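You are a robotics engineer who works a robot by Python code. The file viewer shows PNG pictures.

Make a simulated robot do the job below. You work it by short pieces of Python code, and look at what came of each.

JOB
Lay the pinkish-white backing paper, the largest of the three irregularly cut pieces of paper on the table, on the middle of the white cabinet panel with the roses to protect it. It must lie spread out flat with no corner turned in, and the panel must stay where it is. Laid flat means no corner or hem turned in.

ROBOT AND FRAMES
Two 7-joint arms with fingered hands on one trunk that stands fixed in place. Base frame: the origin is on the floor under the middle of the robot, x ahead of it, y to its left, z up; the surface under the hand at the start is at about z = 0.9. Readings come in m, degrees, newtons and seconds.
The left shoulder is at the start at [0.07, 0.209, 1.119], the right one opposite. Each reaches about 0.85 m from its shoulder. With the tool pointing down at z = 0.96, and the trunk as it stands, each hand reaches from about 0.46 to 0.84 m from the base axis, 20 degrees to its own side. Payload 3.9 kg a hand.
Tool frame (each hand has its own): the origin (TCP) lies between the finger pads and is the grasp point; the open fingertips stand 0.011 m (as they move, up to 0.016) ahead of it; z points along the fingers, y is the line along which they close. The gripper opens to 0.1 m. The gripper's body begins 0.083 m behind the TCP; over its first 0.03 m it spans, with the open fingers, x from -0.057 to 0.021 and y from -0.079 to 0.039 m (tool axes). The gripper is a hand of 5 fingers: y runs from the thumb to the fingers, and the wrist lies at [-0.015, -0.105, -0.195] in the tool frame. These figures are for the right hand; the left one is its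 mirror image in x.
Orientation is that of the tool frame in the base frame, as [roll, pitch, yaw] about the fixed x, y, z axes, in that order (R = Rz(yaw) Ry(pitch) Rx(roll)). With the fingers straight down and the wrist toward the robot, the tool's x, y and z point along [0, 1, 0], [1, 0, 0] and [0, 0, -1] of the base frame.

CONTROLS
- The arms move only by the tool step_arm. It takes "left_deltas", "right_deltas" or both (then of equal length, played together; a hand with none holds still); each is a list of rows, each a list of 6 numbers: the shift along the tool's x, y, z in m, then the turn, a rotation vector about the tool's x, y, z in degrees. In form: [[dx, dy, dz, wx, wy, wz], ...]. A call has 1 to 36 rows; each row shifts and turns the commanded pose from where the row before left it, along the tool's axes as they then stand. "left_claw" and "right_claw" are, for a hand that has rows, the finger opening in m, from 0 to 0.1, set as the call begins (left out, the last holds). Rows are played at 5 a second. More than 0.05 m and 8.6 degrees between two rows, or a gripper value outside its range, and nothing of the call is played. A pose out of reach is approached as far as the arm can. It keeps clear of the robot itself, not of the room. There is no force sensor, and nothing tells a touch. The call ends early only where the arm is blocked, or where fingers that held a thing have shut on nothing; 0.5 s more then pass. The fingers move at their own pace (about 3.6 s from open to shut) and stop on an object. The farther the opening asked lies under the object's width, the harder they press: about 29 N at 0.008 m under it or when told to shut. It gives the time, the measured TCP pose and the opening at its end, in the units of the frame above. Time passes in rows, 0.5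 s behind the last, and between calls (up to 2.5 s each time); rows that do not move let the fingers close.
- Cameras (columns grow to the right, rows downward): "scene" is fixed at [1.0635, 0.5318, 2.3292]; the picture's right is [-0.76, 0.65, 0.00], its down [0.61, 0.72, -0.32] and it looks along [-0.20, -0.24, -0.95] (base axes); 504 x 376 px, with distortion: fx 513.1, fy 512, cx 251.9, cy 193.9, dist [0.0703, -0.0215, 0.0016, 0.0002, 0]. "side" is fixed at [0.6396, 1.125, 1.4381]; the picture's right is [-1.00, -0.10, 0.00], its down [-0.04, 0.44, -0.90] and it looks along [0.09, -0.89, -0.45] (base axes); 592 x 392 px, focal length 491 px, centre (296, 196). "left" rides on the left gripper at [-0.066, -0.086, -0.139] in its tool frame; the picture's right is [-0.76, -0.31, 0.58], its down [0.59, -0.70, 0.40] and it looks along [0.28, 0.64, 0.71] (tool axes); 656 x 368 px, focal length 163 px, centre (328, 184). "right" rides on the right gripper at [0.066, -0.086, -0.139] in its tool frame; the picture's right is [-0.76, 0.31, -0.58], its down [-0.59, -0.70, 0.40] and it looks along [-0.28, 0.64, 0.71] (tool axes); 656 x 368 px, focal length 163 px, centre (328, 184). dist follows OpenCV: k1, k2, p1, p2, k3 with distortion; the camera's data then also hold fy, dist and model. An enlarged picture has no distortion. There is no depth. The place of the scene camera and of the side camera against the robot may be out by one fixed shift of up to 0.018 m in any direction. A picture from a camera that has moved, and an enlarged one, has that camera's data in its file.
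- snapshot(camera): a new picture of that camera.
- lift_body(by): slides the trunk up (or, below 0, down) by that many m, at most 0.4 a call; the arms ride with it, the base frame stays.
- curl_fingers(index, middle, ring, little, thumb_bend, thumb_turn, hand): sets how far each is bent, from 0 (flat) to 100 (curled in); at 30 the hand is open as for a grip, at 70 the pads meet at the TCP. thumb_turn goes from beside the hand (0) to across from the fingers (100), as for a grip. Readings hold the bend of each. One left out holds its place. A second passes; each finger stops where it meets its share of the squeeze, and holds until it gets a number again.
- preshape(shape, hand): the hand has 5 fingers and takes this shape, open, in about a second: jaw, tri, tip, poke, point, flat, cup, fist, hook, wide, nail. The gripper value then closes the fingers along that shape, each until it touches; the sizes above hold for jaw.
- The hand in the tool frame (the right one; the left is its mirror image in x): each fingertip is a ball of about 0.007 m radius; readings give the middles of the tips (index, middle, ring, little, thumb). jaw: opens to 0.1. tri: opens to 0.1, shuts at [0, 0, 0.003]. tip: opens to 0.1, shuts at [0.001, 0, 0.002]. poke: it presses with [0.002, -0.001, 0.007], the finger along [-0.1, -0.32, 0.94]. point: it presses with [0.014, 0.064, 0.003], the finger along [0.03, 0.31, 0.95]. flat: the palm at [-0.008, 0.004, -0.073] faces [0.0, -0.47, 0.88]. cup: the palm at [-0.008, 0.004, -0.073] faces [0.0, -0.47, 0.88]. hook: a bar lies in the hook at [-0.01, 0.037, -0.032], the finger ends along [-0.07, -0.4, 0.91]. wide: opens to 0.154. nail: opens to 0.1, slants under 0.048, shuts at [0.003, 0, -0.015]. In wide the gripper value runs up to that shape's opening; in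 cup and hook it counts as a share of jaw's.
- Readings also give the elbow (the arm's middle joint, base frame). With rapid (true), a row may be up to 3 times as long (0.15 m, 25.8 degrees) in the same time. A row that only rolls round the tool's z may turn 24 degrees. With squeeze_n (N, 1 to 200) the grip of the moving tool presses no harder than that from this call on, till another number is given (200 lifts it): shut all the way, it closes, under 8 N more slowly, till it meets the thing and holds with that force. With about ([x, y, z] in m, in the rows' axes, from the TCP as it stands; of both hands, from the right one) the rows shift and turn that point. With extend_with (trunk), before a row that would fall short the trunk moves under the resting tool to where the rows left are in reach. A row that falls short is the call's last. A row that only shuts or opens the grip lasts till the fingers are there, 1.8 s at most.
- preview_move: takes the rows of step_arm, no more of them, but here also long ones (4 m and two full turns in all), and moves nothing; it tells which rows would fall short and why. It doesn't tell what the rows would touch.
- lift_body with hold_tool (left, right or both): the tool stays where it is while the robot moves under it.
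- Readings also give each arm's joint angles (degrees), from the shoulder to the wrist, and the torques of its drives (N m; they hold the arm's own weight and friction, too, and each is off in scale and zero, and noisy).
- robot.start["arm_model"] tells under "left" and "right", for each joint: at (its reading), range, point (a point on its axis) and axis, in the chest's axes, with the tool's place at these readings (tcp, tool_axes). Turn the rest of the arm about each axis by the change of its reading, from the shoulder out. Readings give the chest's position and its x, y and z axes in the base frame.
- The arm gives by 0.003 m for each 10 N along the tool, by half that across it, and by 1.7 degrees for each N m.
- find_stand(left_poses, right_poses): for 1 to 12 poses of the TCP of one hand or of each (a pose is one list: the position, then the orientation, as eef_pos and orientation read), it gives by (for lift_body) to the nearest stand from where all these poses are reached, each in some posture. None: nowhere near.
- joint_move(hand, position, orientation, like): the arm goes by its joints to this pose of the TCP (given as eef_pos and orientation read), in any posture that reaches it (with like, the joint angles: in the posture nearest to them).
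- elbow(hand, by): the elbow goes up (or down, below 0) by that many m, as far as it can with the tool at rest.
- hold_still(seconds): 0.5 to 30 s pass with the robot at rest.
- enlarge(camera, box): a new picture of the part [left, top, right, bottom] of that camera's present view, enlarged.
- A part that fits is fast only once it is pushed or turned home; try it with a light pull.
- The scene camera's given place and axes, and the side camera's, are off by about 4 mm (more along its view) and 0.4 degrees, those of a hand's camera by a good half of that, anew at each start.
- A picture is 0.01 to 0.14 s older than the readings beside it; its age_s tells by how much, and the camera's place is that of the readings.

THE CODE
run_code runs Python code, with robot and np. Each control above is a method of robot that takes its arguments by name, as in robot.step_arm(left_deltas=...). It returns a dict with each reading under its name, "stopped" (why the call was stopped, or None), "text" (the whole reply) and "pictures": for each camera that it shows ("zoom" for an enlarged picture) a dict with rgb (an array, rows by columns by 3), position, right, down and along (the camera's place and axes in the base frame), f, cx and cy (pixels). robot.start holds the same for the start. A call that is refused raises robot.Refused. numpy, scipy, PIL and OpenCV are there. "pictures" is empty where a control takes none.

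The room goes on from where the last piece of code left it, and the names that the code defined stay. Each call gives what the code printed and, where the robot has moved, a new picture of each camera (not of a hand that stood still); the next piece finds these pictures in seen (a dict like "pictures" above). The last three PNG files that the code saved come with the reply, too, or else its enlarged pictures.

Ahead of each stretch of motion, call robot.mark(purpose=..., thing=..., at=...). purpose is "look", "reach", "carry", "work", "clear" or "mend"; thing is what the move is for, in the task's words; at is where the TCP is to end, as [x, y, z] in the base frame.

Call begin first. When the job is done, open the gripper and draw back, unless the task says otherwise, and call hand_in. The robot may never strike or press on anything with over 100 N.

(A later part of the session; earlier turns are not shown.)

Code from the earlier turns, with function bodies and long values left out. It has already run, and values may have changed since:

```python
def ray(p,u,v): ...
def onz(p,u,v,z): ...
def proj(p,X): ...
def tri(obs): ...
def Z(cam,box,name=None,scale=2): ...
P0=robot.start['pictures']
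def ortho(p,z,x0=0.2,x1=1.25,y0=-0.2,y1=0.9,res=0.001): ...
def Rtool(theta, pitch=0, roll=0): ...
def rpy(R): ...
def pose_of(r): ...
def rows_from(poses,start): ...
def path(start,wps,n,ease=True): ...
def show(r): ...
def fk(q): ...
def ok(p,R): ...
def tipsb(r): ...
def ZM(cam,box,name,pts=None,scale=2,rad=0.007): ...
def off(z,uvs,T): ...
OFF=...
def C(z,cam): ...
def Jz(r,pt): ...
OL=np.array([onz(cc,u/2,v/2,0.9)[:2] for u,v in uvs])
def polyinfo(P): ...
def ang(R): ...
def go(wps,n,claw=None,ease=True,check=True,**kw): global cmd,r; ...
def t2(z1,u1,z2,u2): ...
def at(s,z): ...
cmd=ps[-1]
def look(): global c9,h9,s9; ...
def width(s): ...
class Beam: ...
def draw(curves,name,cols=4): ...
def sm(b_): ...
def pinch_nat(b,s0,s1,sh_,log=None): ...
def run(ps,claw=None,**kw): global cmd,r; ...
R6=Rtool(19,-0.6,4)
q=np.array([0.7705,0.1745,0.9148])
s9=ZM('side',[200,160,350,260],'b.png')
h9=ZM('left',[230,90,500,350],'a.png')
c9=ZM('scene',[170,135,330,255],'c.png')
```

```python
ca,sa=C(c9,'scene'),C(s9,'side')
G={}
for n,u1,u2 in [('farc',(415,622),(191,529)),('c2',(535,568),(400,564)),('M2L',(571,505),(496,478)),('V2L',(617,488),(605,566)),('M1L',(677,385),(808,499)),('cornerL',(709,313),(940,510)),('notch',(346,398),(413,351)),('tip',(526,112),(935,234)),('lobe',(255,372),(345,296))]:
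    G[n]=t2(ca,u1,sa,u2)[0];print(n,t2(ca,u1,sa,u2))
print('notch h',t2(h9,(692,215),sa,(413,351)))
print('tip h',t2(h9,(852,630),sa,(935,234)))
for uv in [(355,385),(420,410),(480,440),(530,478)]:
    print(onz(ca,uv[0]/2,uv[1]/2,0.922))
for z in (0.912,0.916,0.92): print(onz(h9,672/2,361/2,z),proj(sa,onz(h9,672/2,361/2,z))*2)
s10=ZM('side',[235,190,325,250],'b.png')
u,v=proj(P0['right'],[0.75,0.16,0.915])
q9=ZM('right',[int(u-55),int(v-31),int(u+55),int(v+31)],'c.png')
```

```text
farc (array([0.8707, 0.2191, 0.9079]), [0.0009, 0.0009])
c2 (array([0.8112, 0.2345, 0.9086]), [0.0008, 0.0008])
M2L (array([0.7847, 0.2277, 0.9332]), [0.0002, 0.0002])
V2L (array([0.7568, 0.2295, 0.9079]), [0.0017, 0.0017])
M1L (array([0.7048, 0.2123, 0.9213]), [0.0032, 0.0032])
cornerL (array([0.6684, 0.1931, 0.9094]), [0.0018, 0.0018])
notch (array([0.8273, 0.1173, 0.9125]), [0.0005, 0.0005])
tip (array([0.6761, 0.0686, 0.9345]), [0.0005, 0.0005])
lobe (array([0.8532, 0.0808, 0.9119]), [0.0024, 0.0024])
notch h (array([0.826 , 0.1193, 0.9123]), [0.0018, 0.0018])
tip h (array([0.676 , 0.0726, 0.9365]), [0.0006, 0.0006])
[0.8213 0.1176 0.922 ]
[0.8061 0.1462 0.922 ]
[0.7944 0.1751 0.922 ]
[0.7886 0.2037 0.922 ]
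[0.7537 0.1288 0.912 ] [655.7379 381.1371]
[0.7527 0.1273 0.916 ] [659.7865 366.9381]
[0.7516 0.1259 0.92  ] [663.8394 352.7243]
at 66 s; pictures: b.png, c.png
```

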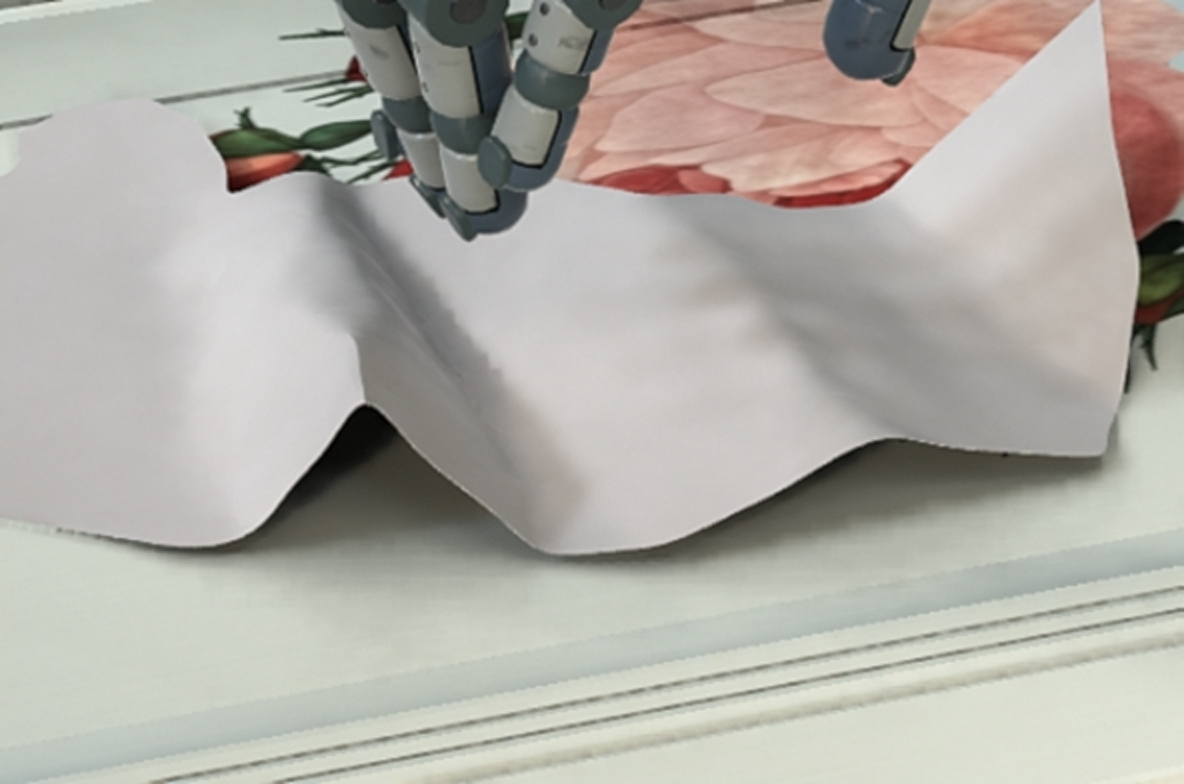

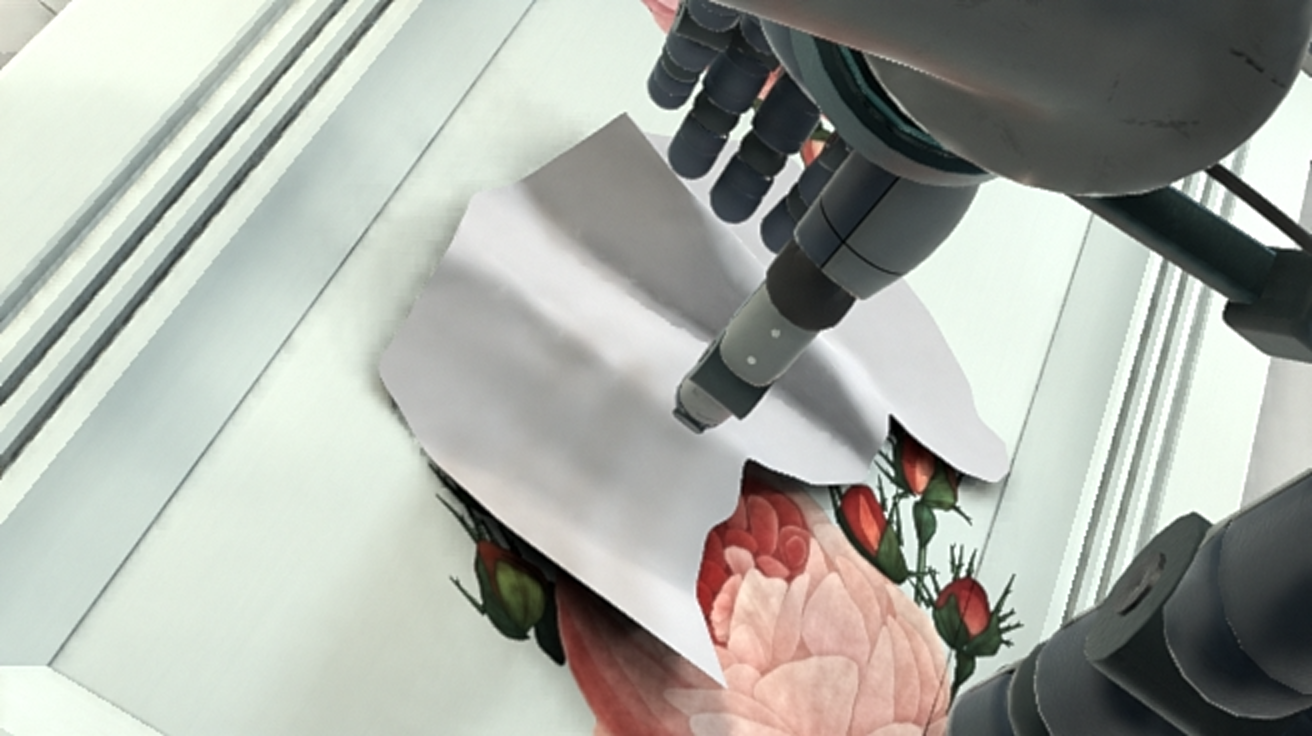

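```python
R7=Rtool(12,-2.0,-5)
q=np.array([0.7875,0.205,0])-R7@np.array([0.011,0.040,0.0036]);q[2]=0.908
robot.mark(purpose='mend',thing='pinkish-white backing paper',at=list(q))
r=robot.curl_fingers(index=43,middle=44,ring=43,little=44,thumb_bend=44,hand='left');show(r)
ps=path(cmd,[(q+[0,0,0.042],R7)],4);ps+=path(ps[-1],[(q,R7)],9)
run(ps)
def look():
    global h9,s9,c9
    h9=ZM('left',[230,90,500,350],'a.png')
    s9=ZM('side',[200,160,350,260],'b.png')
    c9=ZM('scene',[170,135,330,255],'c.png')
look()
```

```text
stopped None
t 67.2
left_eef_pos [0.7452, 0.1537, 0.9597]
left_orientation [-178.7, 2.0, 120.0]
left_opening 0.0671
left_bend [43.0, 44.0, 43.0, 45.0, 44.0, 99.0]
left_fingertips [[-0.0055, 0.0412, 0.0034], [0.0107, 0.0401, 0.0042], [0.0269, 0.0404, 0.0], [0.0432, 0.0389, -0.0138], [-0.0001, -0.0414, 0.0026]]
left_joint angles [89.5, 20.2, 98.7, 53.6, -98.3, -94.3, 93.2]
left_joint torques [19.74, 0.29, 7.13, 1.02, -0.59, -0.06, -0.04]
left_elbow [0.3517, 0.281, 1.1195]
chest position [-0.0001, -0.0, 1.1166]
tips base
 [[0.7836 0.1694 0.9556]
 [0.7746 0.1828 0.9542]
 [0.7668 0.1971 0.9578]
 [0.7573 0.2111 0.9711]
 [0.7094 0.1328 0.958 ]]
stopped None
t 70.3
left_eef_pos [0.751, 0.1858, 0.9193]
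left_orientation [180.0, 5.0, 102.1]
left_opening 0.0671
left_bend [43.0, 45.0, 43.0, 45.0, 44.0, 99.0]
left_fingertips [[-0.0055, 0.0412, 0.0034], [0.0108, 0.0387, 0.0039], [0.0269, 0.0404, 0.0], [0.0432, 0.0403, -0.0156], [-0.0001, -0.0414, 0.0026]]
left_joint angles [82.9, 29.4, 101.9, 58.0, -100.6, -74.5, 66.7]
left_joint torques [6.91, -0.14, 1.35, 0.86, 1.44, -0.63, -0.09]
left_elbow [0.3339, 0.3259, 1.0918]
chest position [-0.0029, -0.0013, 1.1198]
tips base
 [[0.7925 0.1888 0.9164]
 [0.7867 0.2041 0.9145]
 [0.7849 0.2205 0.917 ]
 [0.7811 0.2377 0.9311]
 [0.7106 0.1768 0.9167]]
cmd [0.7508 0.1863 0.908 ] [12. -2. -5.] meas [12.1  0.  -5. ]
at 70 s; pictures: scene, right, left, side, a.png, b.png, c.png
```

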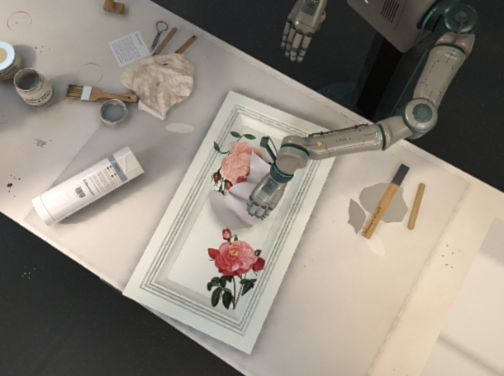

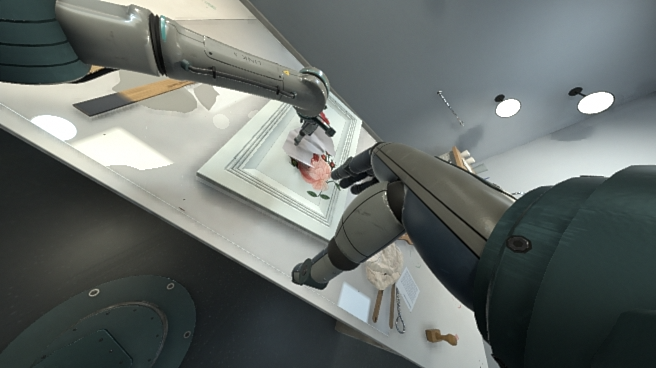

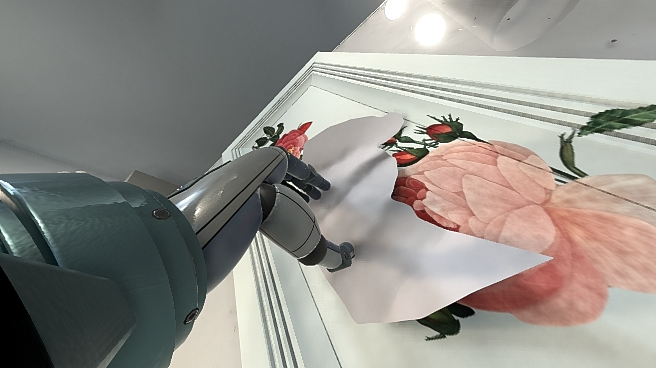

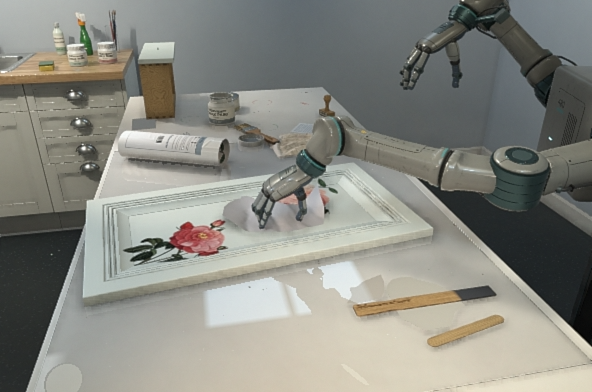

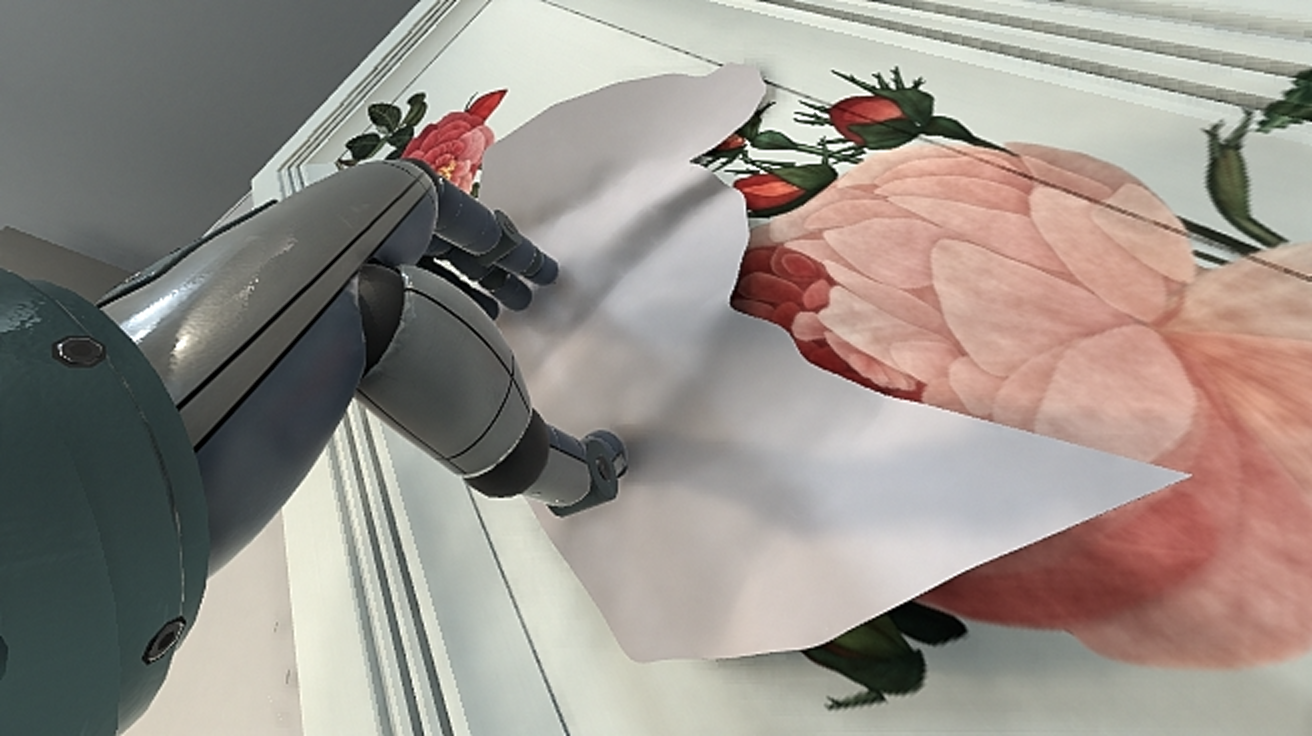

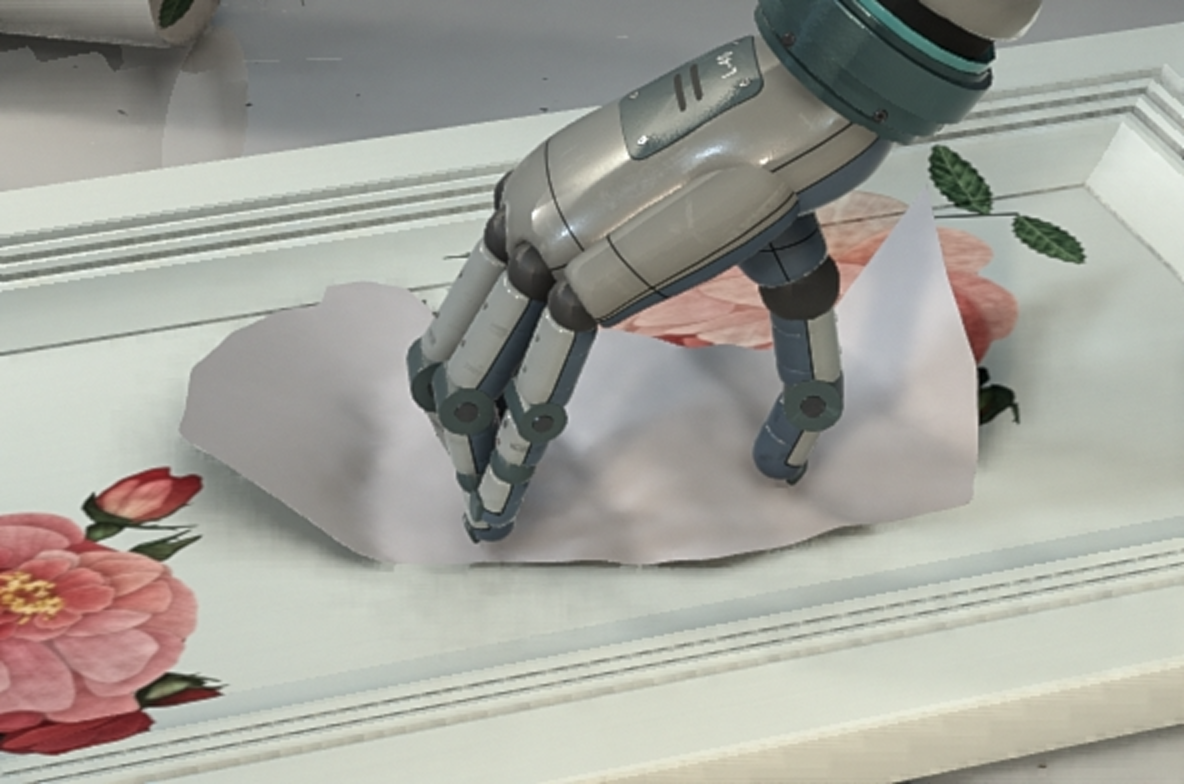

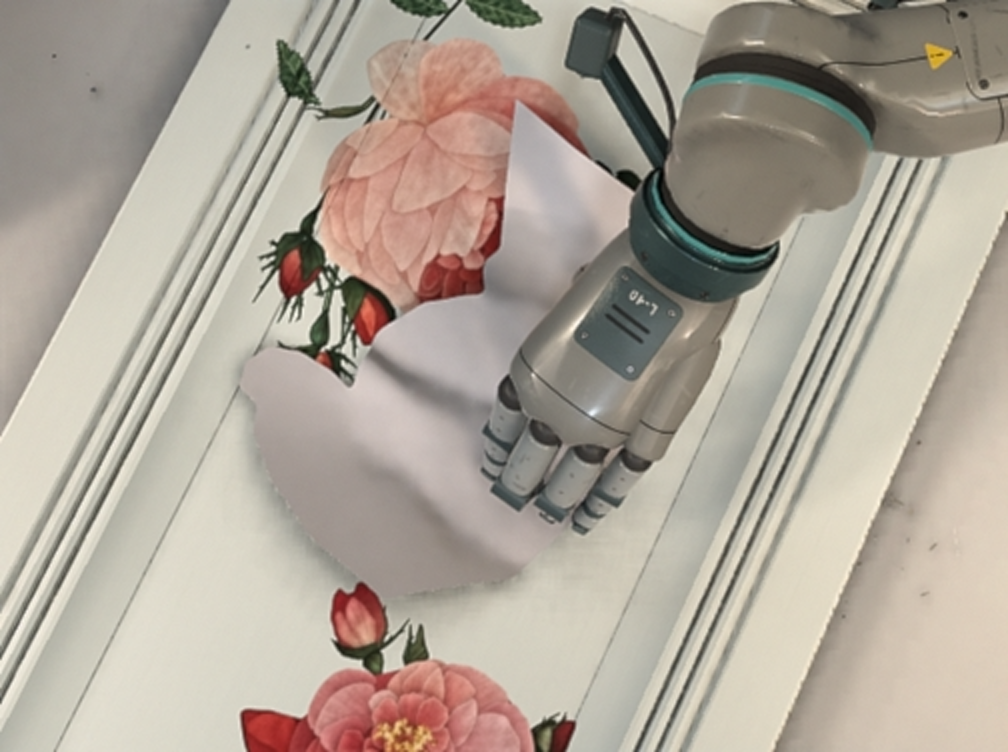

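```python
go([(q+[0,0,0.045],R7)],6)
look()
```

```text
stopped None
t 71.9
left_eef_pos [0.7515, 0.186, 0.9508]
left_orientation [-177.9, 5.1, 102.2]
left_opening 0.0671
left_bend [43.0, 44.0, 43.0, 45.0, 43.0, 99.0]
left_fingertips [[-0.0055, 0.0412, 0.0034], [0.0114, 0.0394, 0.0039], [0.0269, 0.0404, 0.0], [0.0432, 0.0403, -0.0156], [-0.0001, -0.0414, 0.0026]]
left_joint angles [85.8, 28.6, 103.7, 56.6, -96.0, -80.1, 66.0]
left_joint torques [19.77, 0.89, 7.46, 1.77, -0.4, 0.2, -0.01]
left_elbow [0.3367, 0.3173, 1.1044]
chest position [-0.0007, -0.0008, 1.1179]
tips base
 [[0.7929 0.1889 0.9464]
 [0.7875 0.2049 0.9445]
 [0.7853 0.2206 0.9469]
 [0.7821 0.2379 0.961 ]
 [0.711  0.177  0.9497]]
cmd [0.7508 0.1863 0.953 ] [12. -2. -5.] meas [12.01 -2.09 -5.1 ]
at 72 s; pictures: scene, left, side, a.png, b.png, c.png
```

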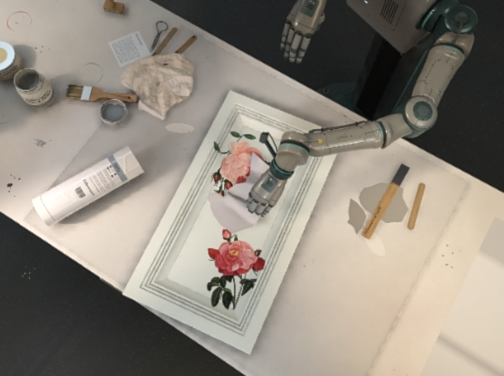

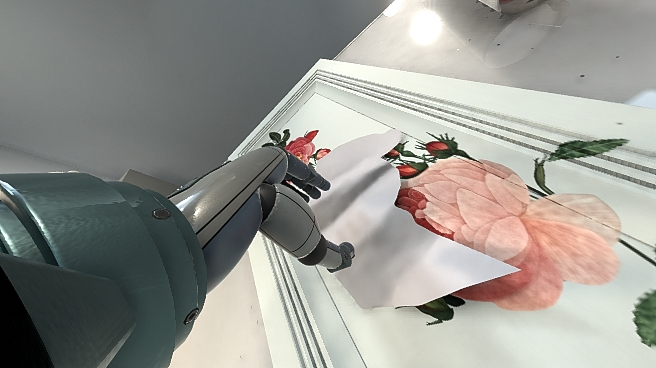

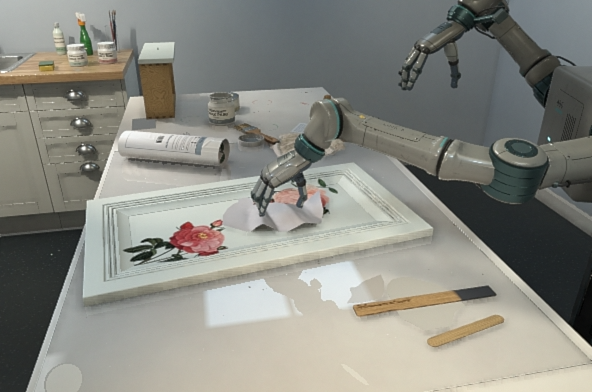

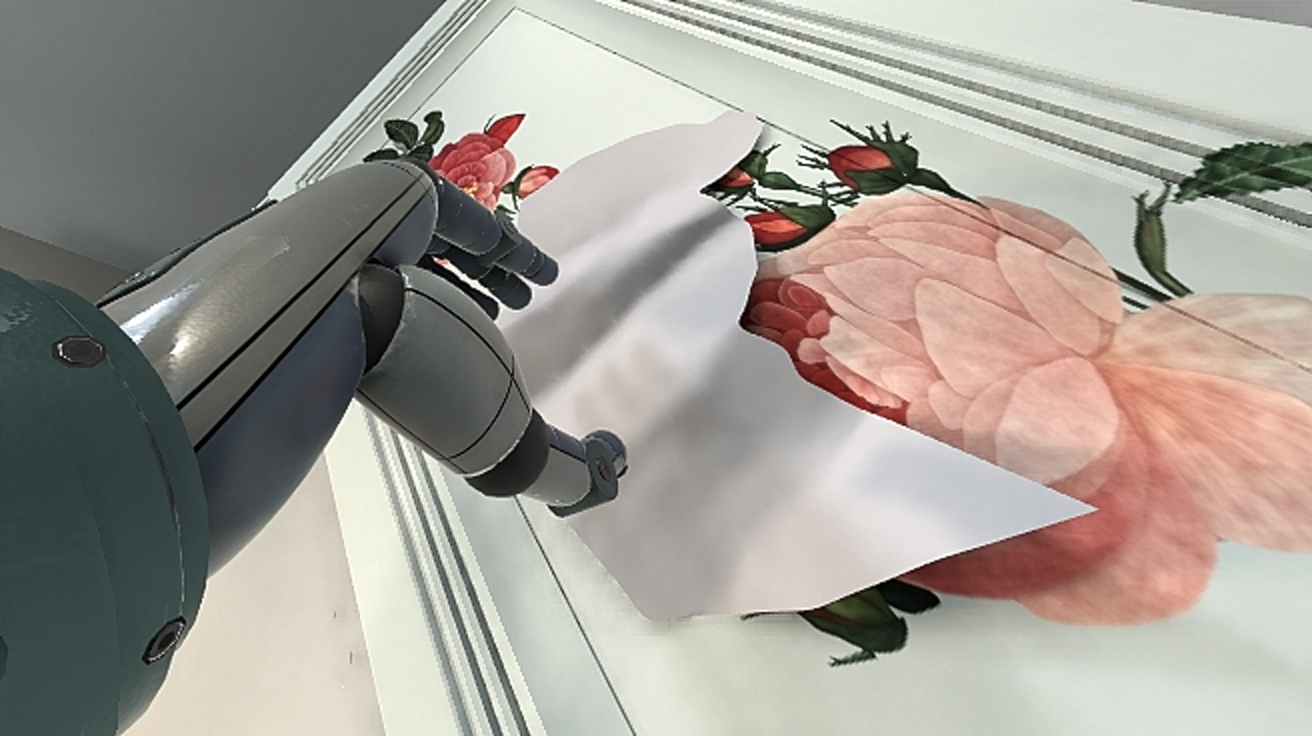

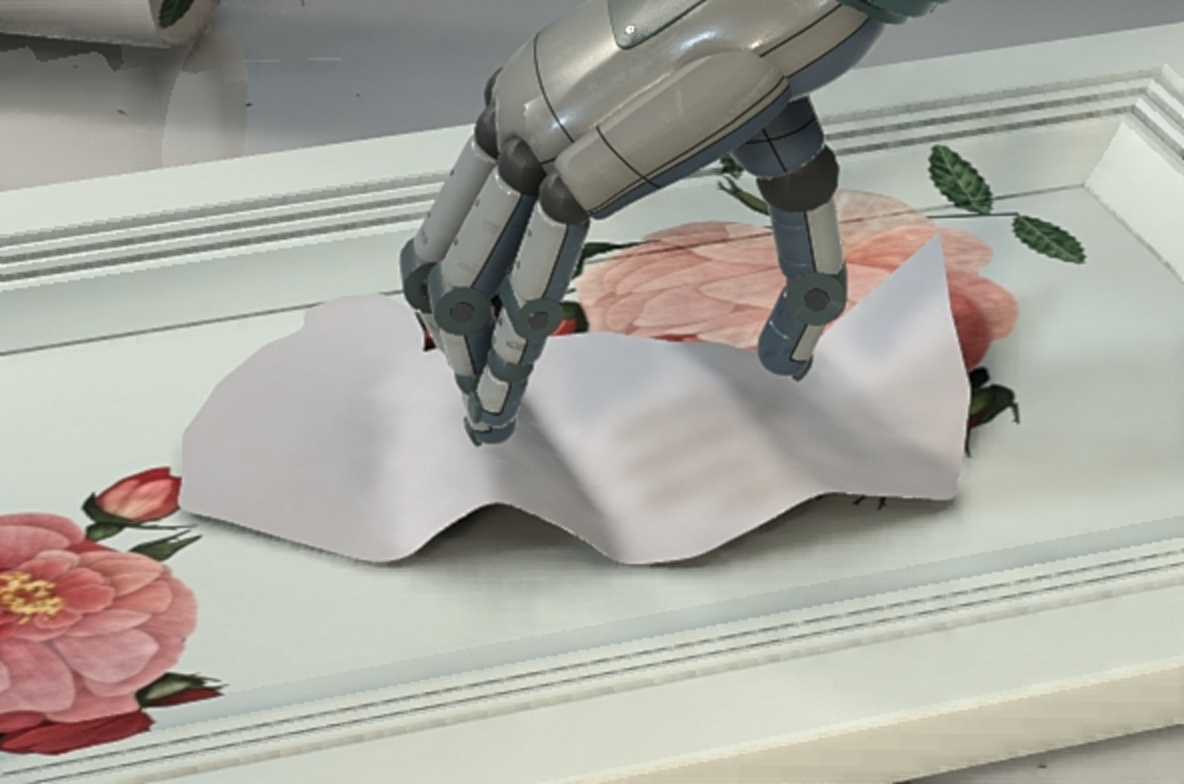

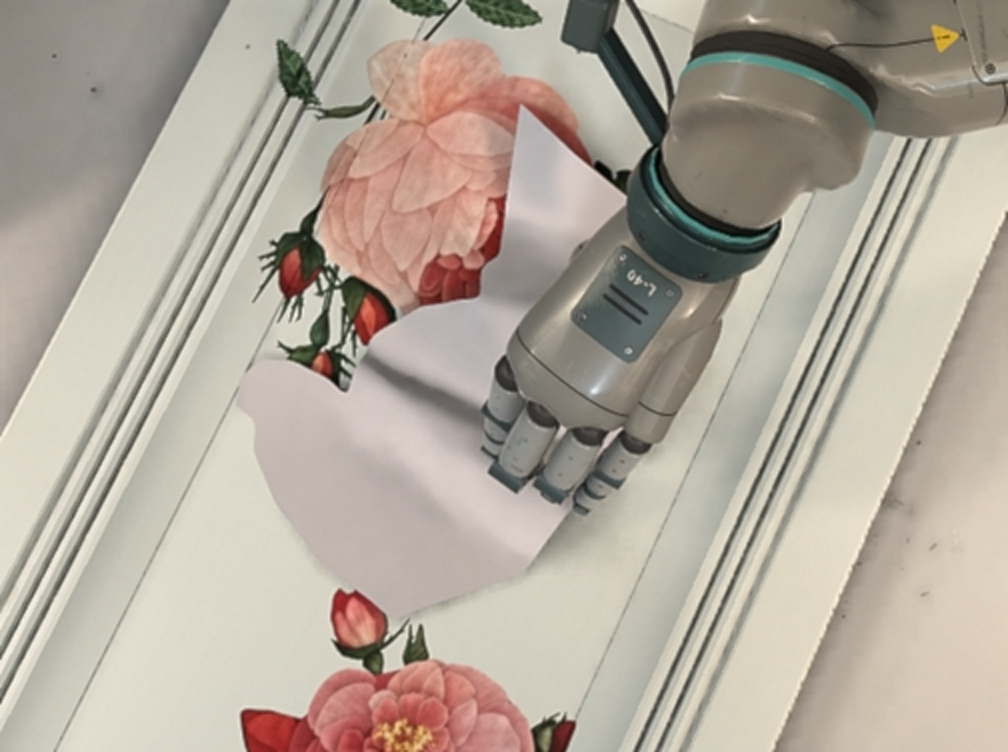

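```python
ca,sa=C(c9,'scene'),C(s9,'side')
G={}
for n,u1,u2 in [('farc',(398,619),(181,512)),('c2',(528,569),(385,562)),('tip',(521,104),(939,234))]:
    G[n]=t2(ca,u1,sa,u2)[0];print(n,t2(ca,u1,sa,u2))
for n,u1,u2 in [('notch',(346,392),(699,192)),('M1R',(479,298),(739,322)),('tip',(521,104),(1097,510))]:
    G[n]=t2(ca,u1,h9,u2)[0];print(n,t2(ca,u1,h9,u2))
for n,u1,u2 in [('cornerL',(955,499),(650,620)),('bend',(969,410),(812,608))]:
    G[n]=t2(sa,u1,h9,u2)[0];print(n,t2(sa,u1,h9,u2))
F={'farc':OL[5],'c2':OL[4],'tip':OL[0],'notch':OL[14],'M1R':OL[17],'cornerL':OL[2]}
for p_,q_ in [('tip','farc'),('cornerL','farc'),('cornerL','c2'),('tip','notch'),('notch','c2'),('tip','M1R'),('M1R','farc')]:
    print(p_,q_,round(np.linalg.norm((G[p_]-G[q_])[:2])/np.linalg.norm(F[p_]-F[q_]),3))
u,v=proj(P0['right'],[0.75,0.16,0.915])
q9=ZM('right',[int(u-55),int(v-31),int(u+55),int(v+31)],'c.png')
s10=ZM('side',[215,180,335,259],'b.png')
```

```text
farc (array([0.8754, 0.2132, 0.9094]), [0.0004, 0.0004])
c2 (array([0.8148, 0.2331, 0.9085]), [0.0001, 0.0001])
tip (array([0.6749, 0.0633, 0.9321]), [0.0002, 0.0002])
notch (array([0.8242, 0.1164, 0.911 ]), [0.002, 0.002])
M1R (array([0.7506, 0.1235, 0.9248]), [0.0008, 0.0008])
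tip (array([0.677 , 0.0681, 0.9393]), [0.0023, 0.0023])
cornerL (array([0.6646, 0.1891, 0.9115]), [0.0018, 0.0018])
bend (array([0.6627, 0.1376, 0.9119]), [0.0012, 0.0012])
tip farc 0.949
cornerL farc 0.946
cornerL c2 0.893
tip notch 0.942
notch c2 0.978
tip M1R 0.95
M1R farc 0.948
at 72 s; pictures: c.png, b.png
```

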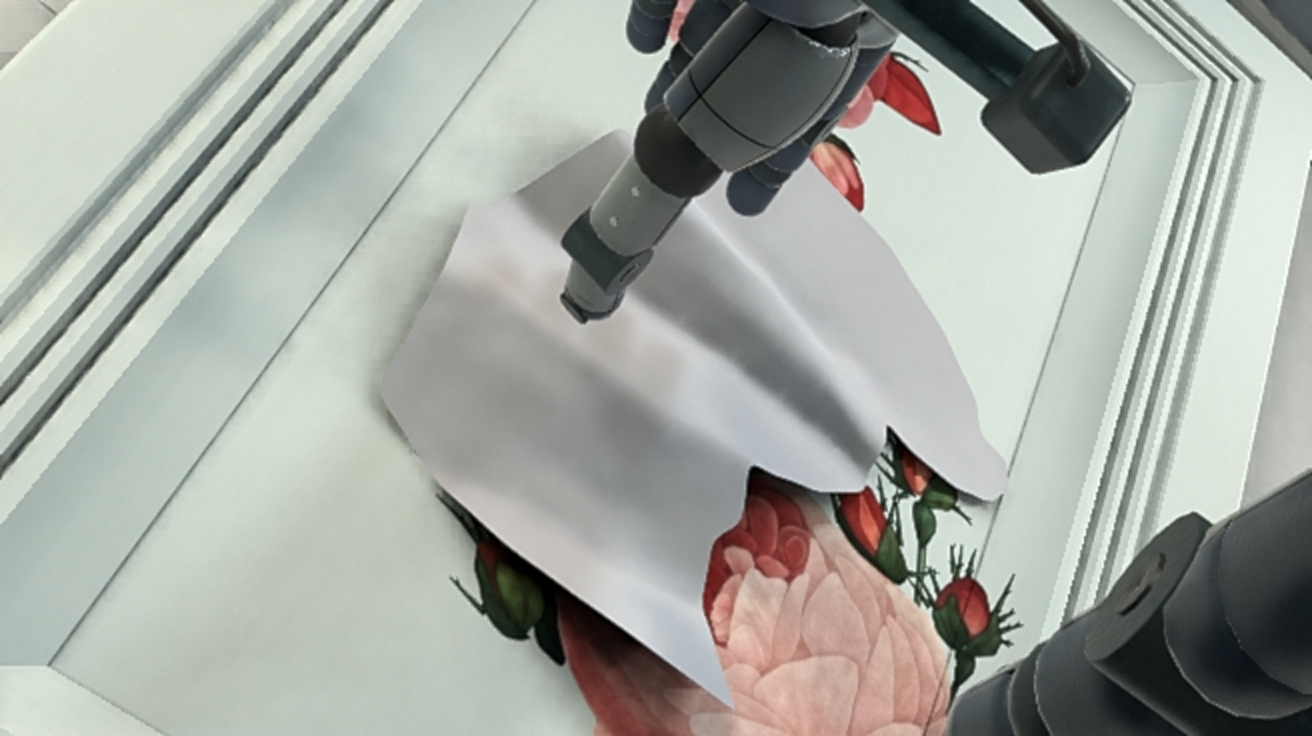

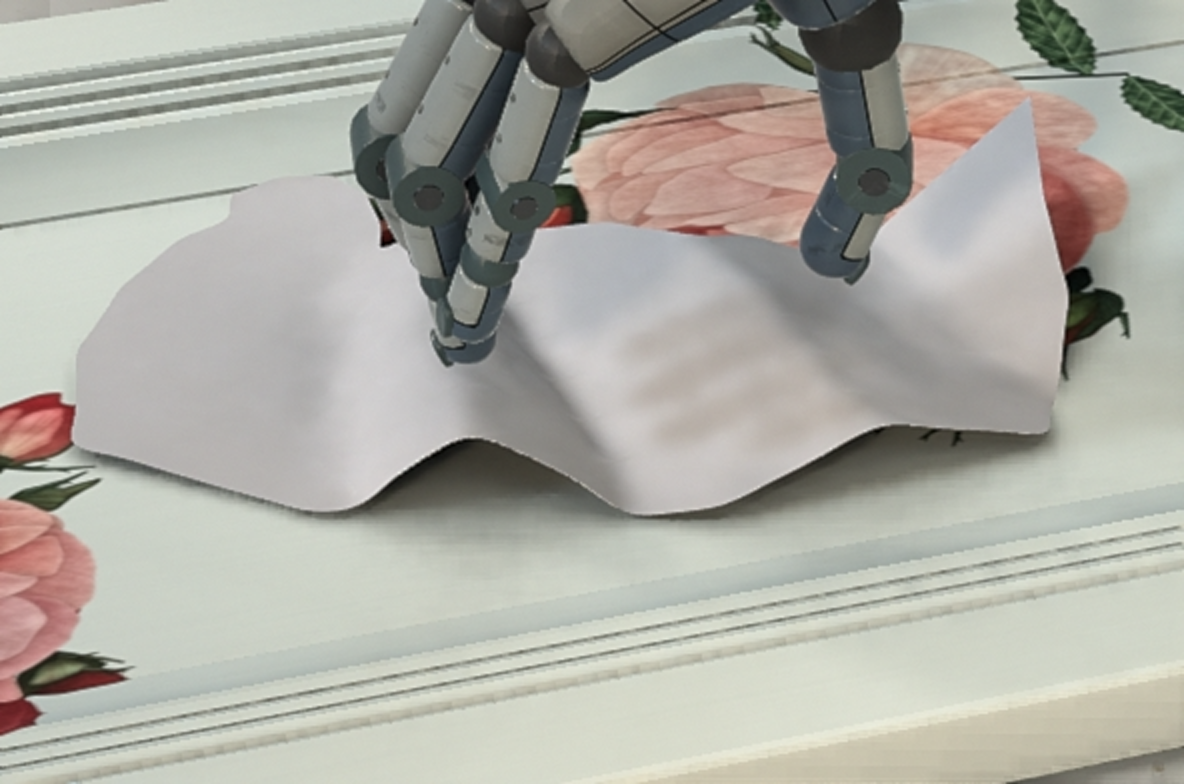

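```python
G['tip']=tri([(ca,521/2,104/2),(sa,939/2,234/2)])[0]
cen0=polyinfo(OL)[1]
def centre(G):
    ks=[k for k in F if k in G];A=np.array([np.r_[F[k]-cen0,1] for k in ks]);Y=np.array([G[k][:2] for k in ks])
    M=np.linalg.lstsq(A,Y,rcond=None)[0];return M[2],np.linalg.det(M[:2])
print(centre(G))
R8=Rtool(52,-0.8,0)
q=np.array([0.6787,0.0725,0])+0.031*R8[:,1];q[2]=0.953
robot.mark(purpose='mend',thing='pinkish-white backing paper',at=[q[0],q[1],0.917])
go([((cmd[0]+q)/2+[0,0,0.006],Rtool(32,-1.4,-2.5)),(q,R8)],9,claw=0.048)
T=tipsb(r)
h9=ZM('left',[260,130,460,330],'a.png',T)
s9=ZM('side',[255,160,354,226],'b.png',T-OFF['side'])
u,v=proj(P0['right'],[0.69,0.09,0.925])
q9=ZM('right',[int(u-55),int(v-31),int(u+55),int(v+31)],'c.png',T)
```

```text
(array([0.7734, 0.1606]), np.float64(0.9649843574796393))
stopped None
t 74.2
left_eef_pos [0.6975, 0.0959, 0.9498]
left_orientation [-179.2, 0.1, 141.8]
left_opening 0.0486
left_bend [51.0, 51.0, 50.0, 52.0, 51.0, 100.0]
left_fingertips [[-0.0067, 0.0309, 0.0037], [0.011, 0.0315, 0.0037], [0.0266, 0.032, 0.0005], [0.0438, 0.0326, -0.0125], [-0.0002, -0.0325, 0.0024]]
left_joint angles [89.9, 11.0, 95.6, 54.7, -89.2, -119.4, 132.3]
left_joint torques [19.76, -0.23, 6.89, 0.33, -0.74, -0.39, -0.05]
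left_elbow [0.3566, 0.2368, 1.1198]
chest position [-0.0006, -0.0008, 1.1183]
tips base
 [[0.7218 0.116  0.9457]
 [0.7083 0.1274 0.9456]
 [0.6964 0.1375 0.9488]
 [0.6833 0.1488 0.9618]
 [0.6775 0.0702 0.9479]]
cmd [0.6978 0.0969 0.953 ] [52.  -0.8  0. ] meas [51.8 -0.8 -0.1]
at 74 s; pictures: scene, left, side, a.png, b.png, c.png
```

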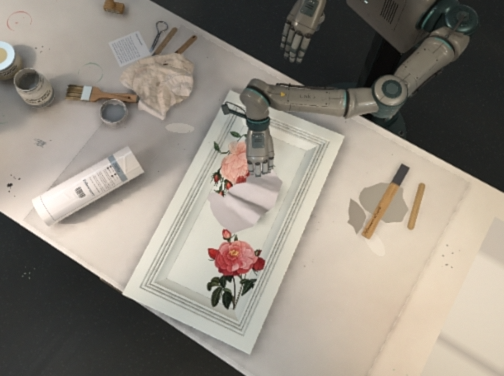

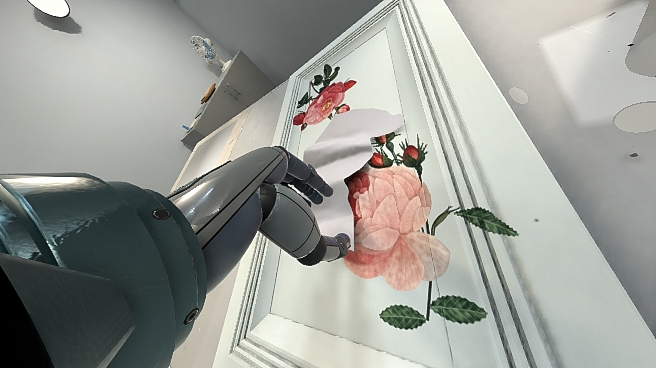

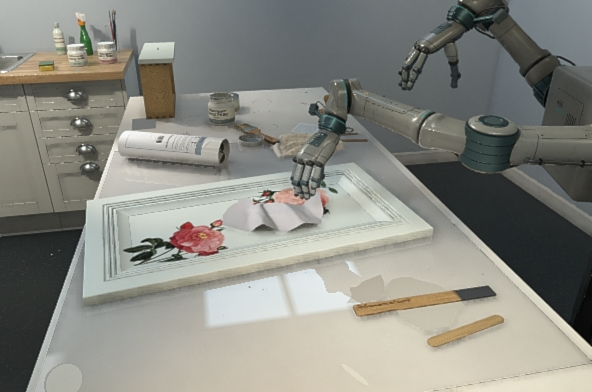

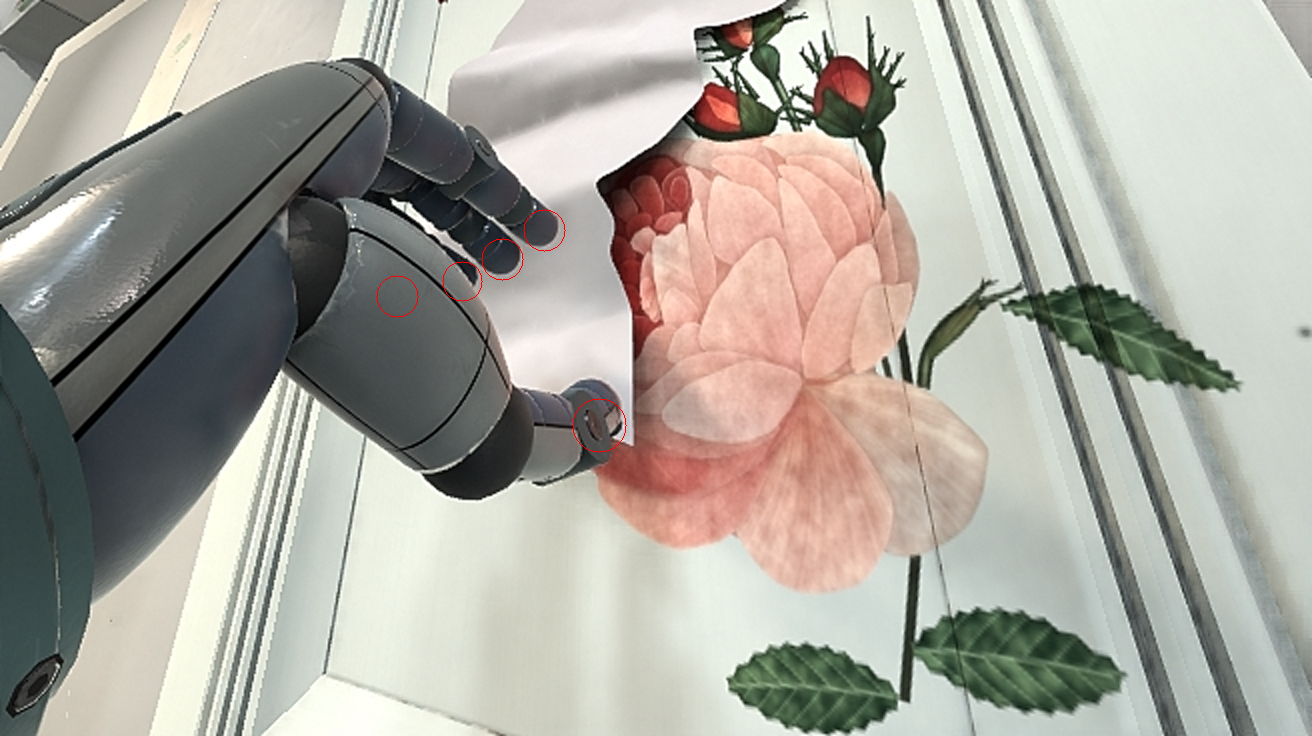

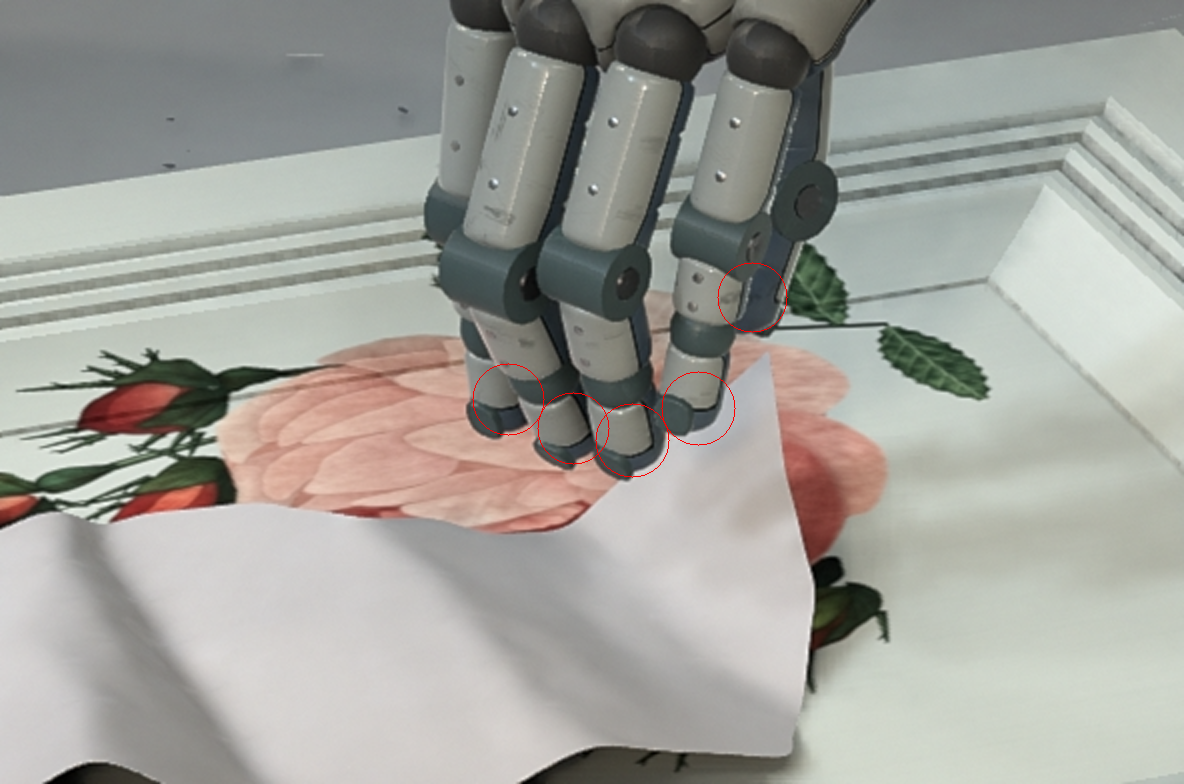

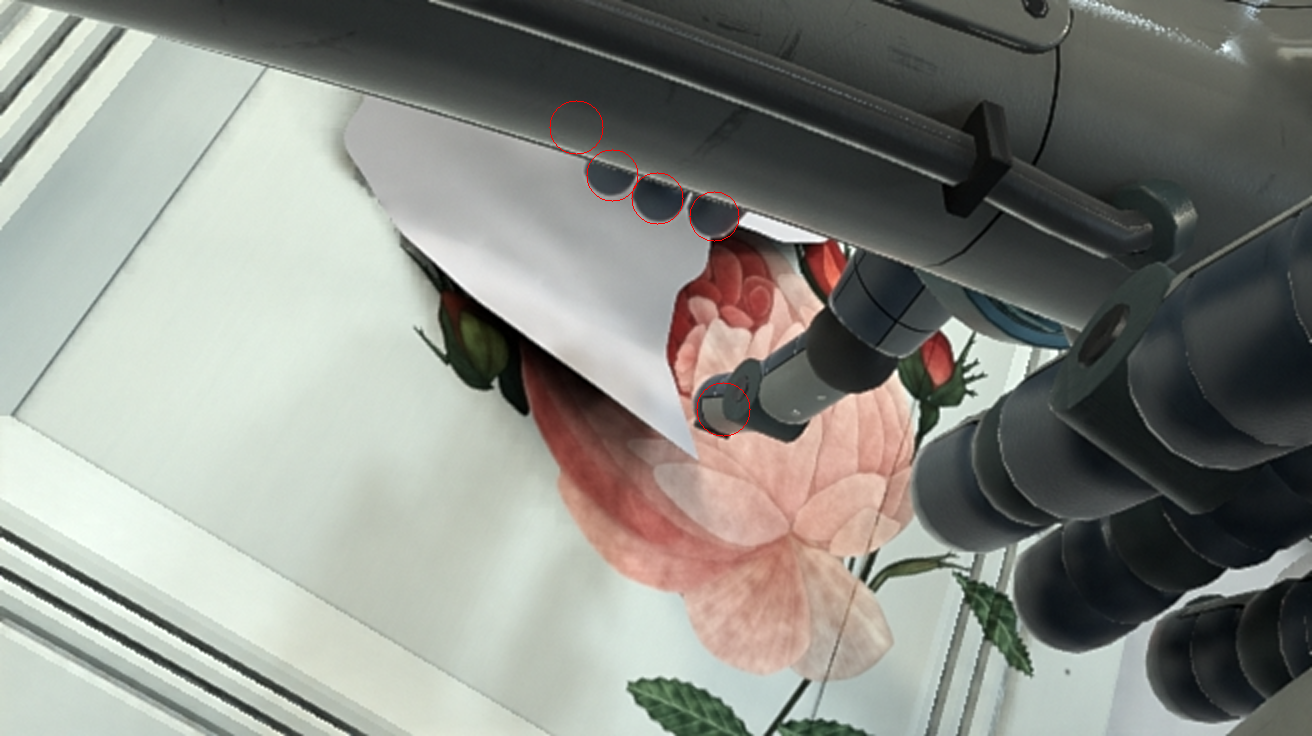

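```python
sa=C(s9,'side')
tp=tri([(h9,633/2,446/2),(sa,768/2,352/2),(q9,698/2,460/2)]);print('tip',tp)
nl=tri([(sa,763/2,336/2),(q9,711/2,431/2)]);print('nail',nl)
print('tip sq',tri([(sa,768/2,352/2),(q9,698/2,460/2)]))
print('V1R',tri([(h9,632/2,315/2),(q9,668/2,352/2)]))
print('bend',tri([(sa,814/2,587/2),(q9,478/2,305/2)]))
print(T)
```

```text
tip (array([0.6745, 0.0654, 0.9334]), [0.0015, 0.0004, 0.0015])
nail (array([0.6761, 0.0684, 0.9395]), [0.001, 0.001])
tip sq (array([0.6741, 0.0642, 0.9329]), [0.0005, 0.0005])
V1R (array([0.7094, 0.0958, 0.9109]), [0.0005, 0.0005])
bend (array([0.6612, 0.1316, 0.9159]), [0.0005, 0.0005])
[[0.7218 0.116  0.9457]
 [0.7083 0.1274 0.9456]
 [0.6964 0.1375 0.9488]
 [0.6833 0.1488 0.9618]
 [0.6775 0.0702 0.9479]]
at 74 s; pictures: none, as the robot has not moved
```

```python
q=cmd[0]+[0.001,0.002,0];q[2]=0.9165
go([(q+[0,0,0.03],R8),(q,R8)],7)
qa=ZM('right',[int(u-55),int(v-31),int(u+55),int(v+31)],'a.png')
r=robot.curl_fingers(thumb_bend=55,hand='left');show(r)
h9=ZM('left',[290,170,400,270],'b.png')
q9=ZM('right',[int(u-55),int(v-31),int(u+55),int(v+31)],'c.png')
```

```text
stopped None
t 75.9
left_eef_pos [0.6988, 0.099, 0.9162]
left_orientation [-179.7, 0.1, 141.6]
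left_opening 0.0487
left_bend [51.0, 51.0, 50.0, 52.0, 51.0, 100.0]
left_fingertips [[-0.0067, 0.0309, 0.0037], [0.0107, 0.0308, 0.0037], [0.0266, 0.032, 0.0005], [0.0438, 0.0326, -0.0125], [-0.0002, -0.0325, 0.0024]]
left_joint angles [86.7, 11.0, 95.0, 54.4, -93.3, -115.4, 131.3]
left_joint torques [15.14, -0.3, 5.15, 0.38, 0.12, -0.08, -0.12]
left_elbow [0.3586, 0.2339, 1.1035]
chest position [-0.0017, -0.0, 1.119]
tips base
 [[0.7232 0.119  0.9123]
 [0.7095 0.1298 0.9123]
 [0.6978 0.1406 0.9155]
 [0.6847 0.1518 0.9285]
 [0.6788 0.0734 0.914 ]]
cmd [0.6988 0.0989 0.9165] [52.  -0.8  0. ] meas [51.6 -0.3 -0.1]
stopped None
t 77.2
left_eef_pos [0.6989, 0.0992, 0.9161]
left_orientation [-179.7, 0.1, 141.7]
left_opening 0.0444
left_bend [51.0, 52.0, 50.0, 52.0, 53.0, 100.0]
left_fingertips [[-0.0067, 0.0309, 0.0037], [0.0112, 0.0295, 0.0028], [0.0266, 0.032, 0.0005], [0.0438, 0.0326, -0.0125], [0.0, -0.0285, 0.0035]]
left_joint angles [86.7, 11.1, 94.9, 54.5, -93.3, -115.5, 131.5]
left_joint torques [14.79, -0.06, 5.3, 0.65, 0.51, 0.01, -0.17]
left_elbow [0.3586, 0.2339, 1.1035]
chest position [-0.0014, 0.0001, 1.1189]
tips base
 [[0.7233 0.1193 0.9122]
 [0.7084 0.1293 0.9131]
 [0.6979 0.1408 0.9154]
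 [0.6848 0.152  0.9284]
 [0.6812 0.0768 0.9127]]
at 77 s; pictures: scene, left, side, a.png, b.png, c.png
```

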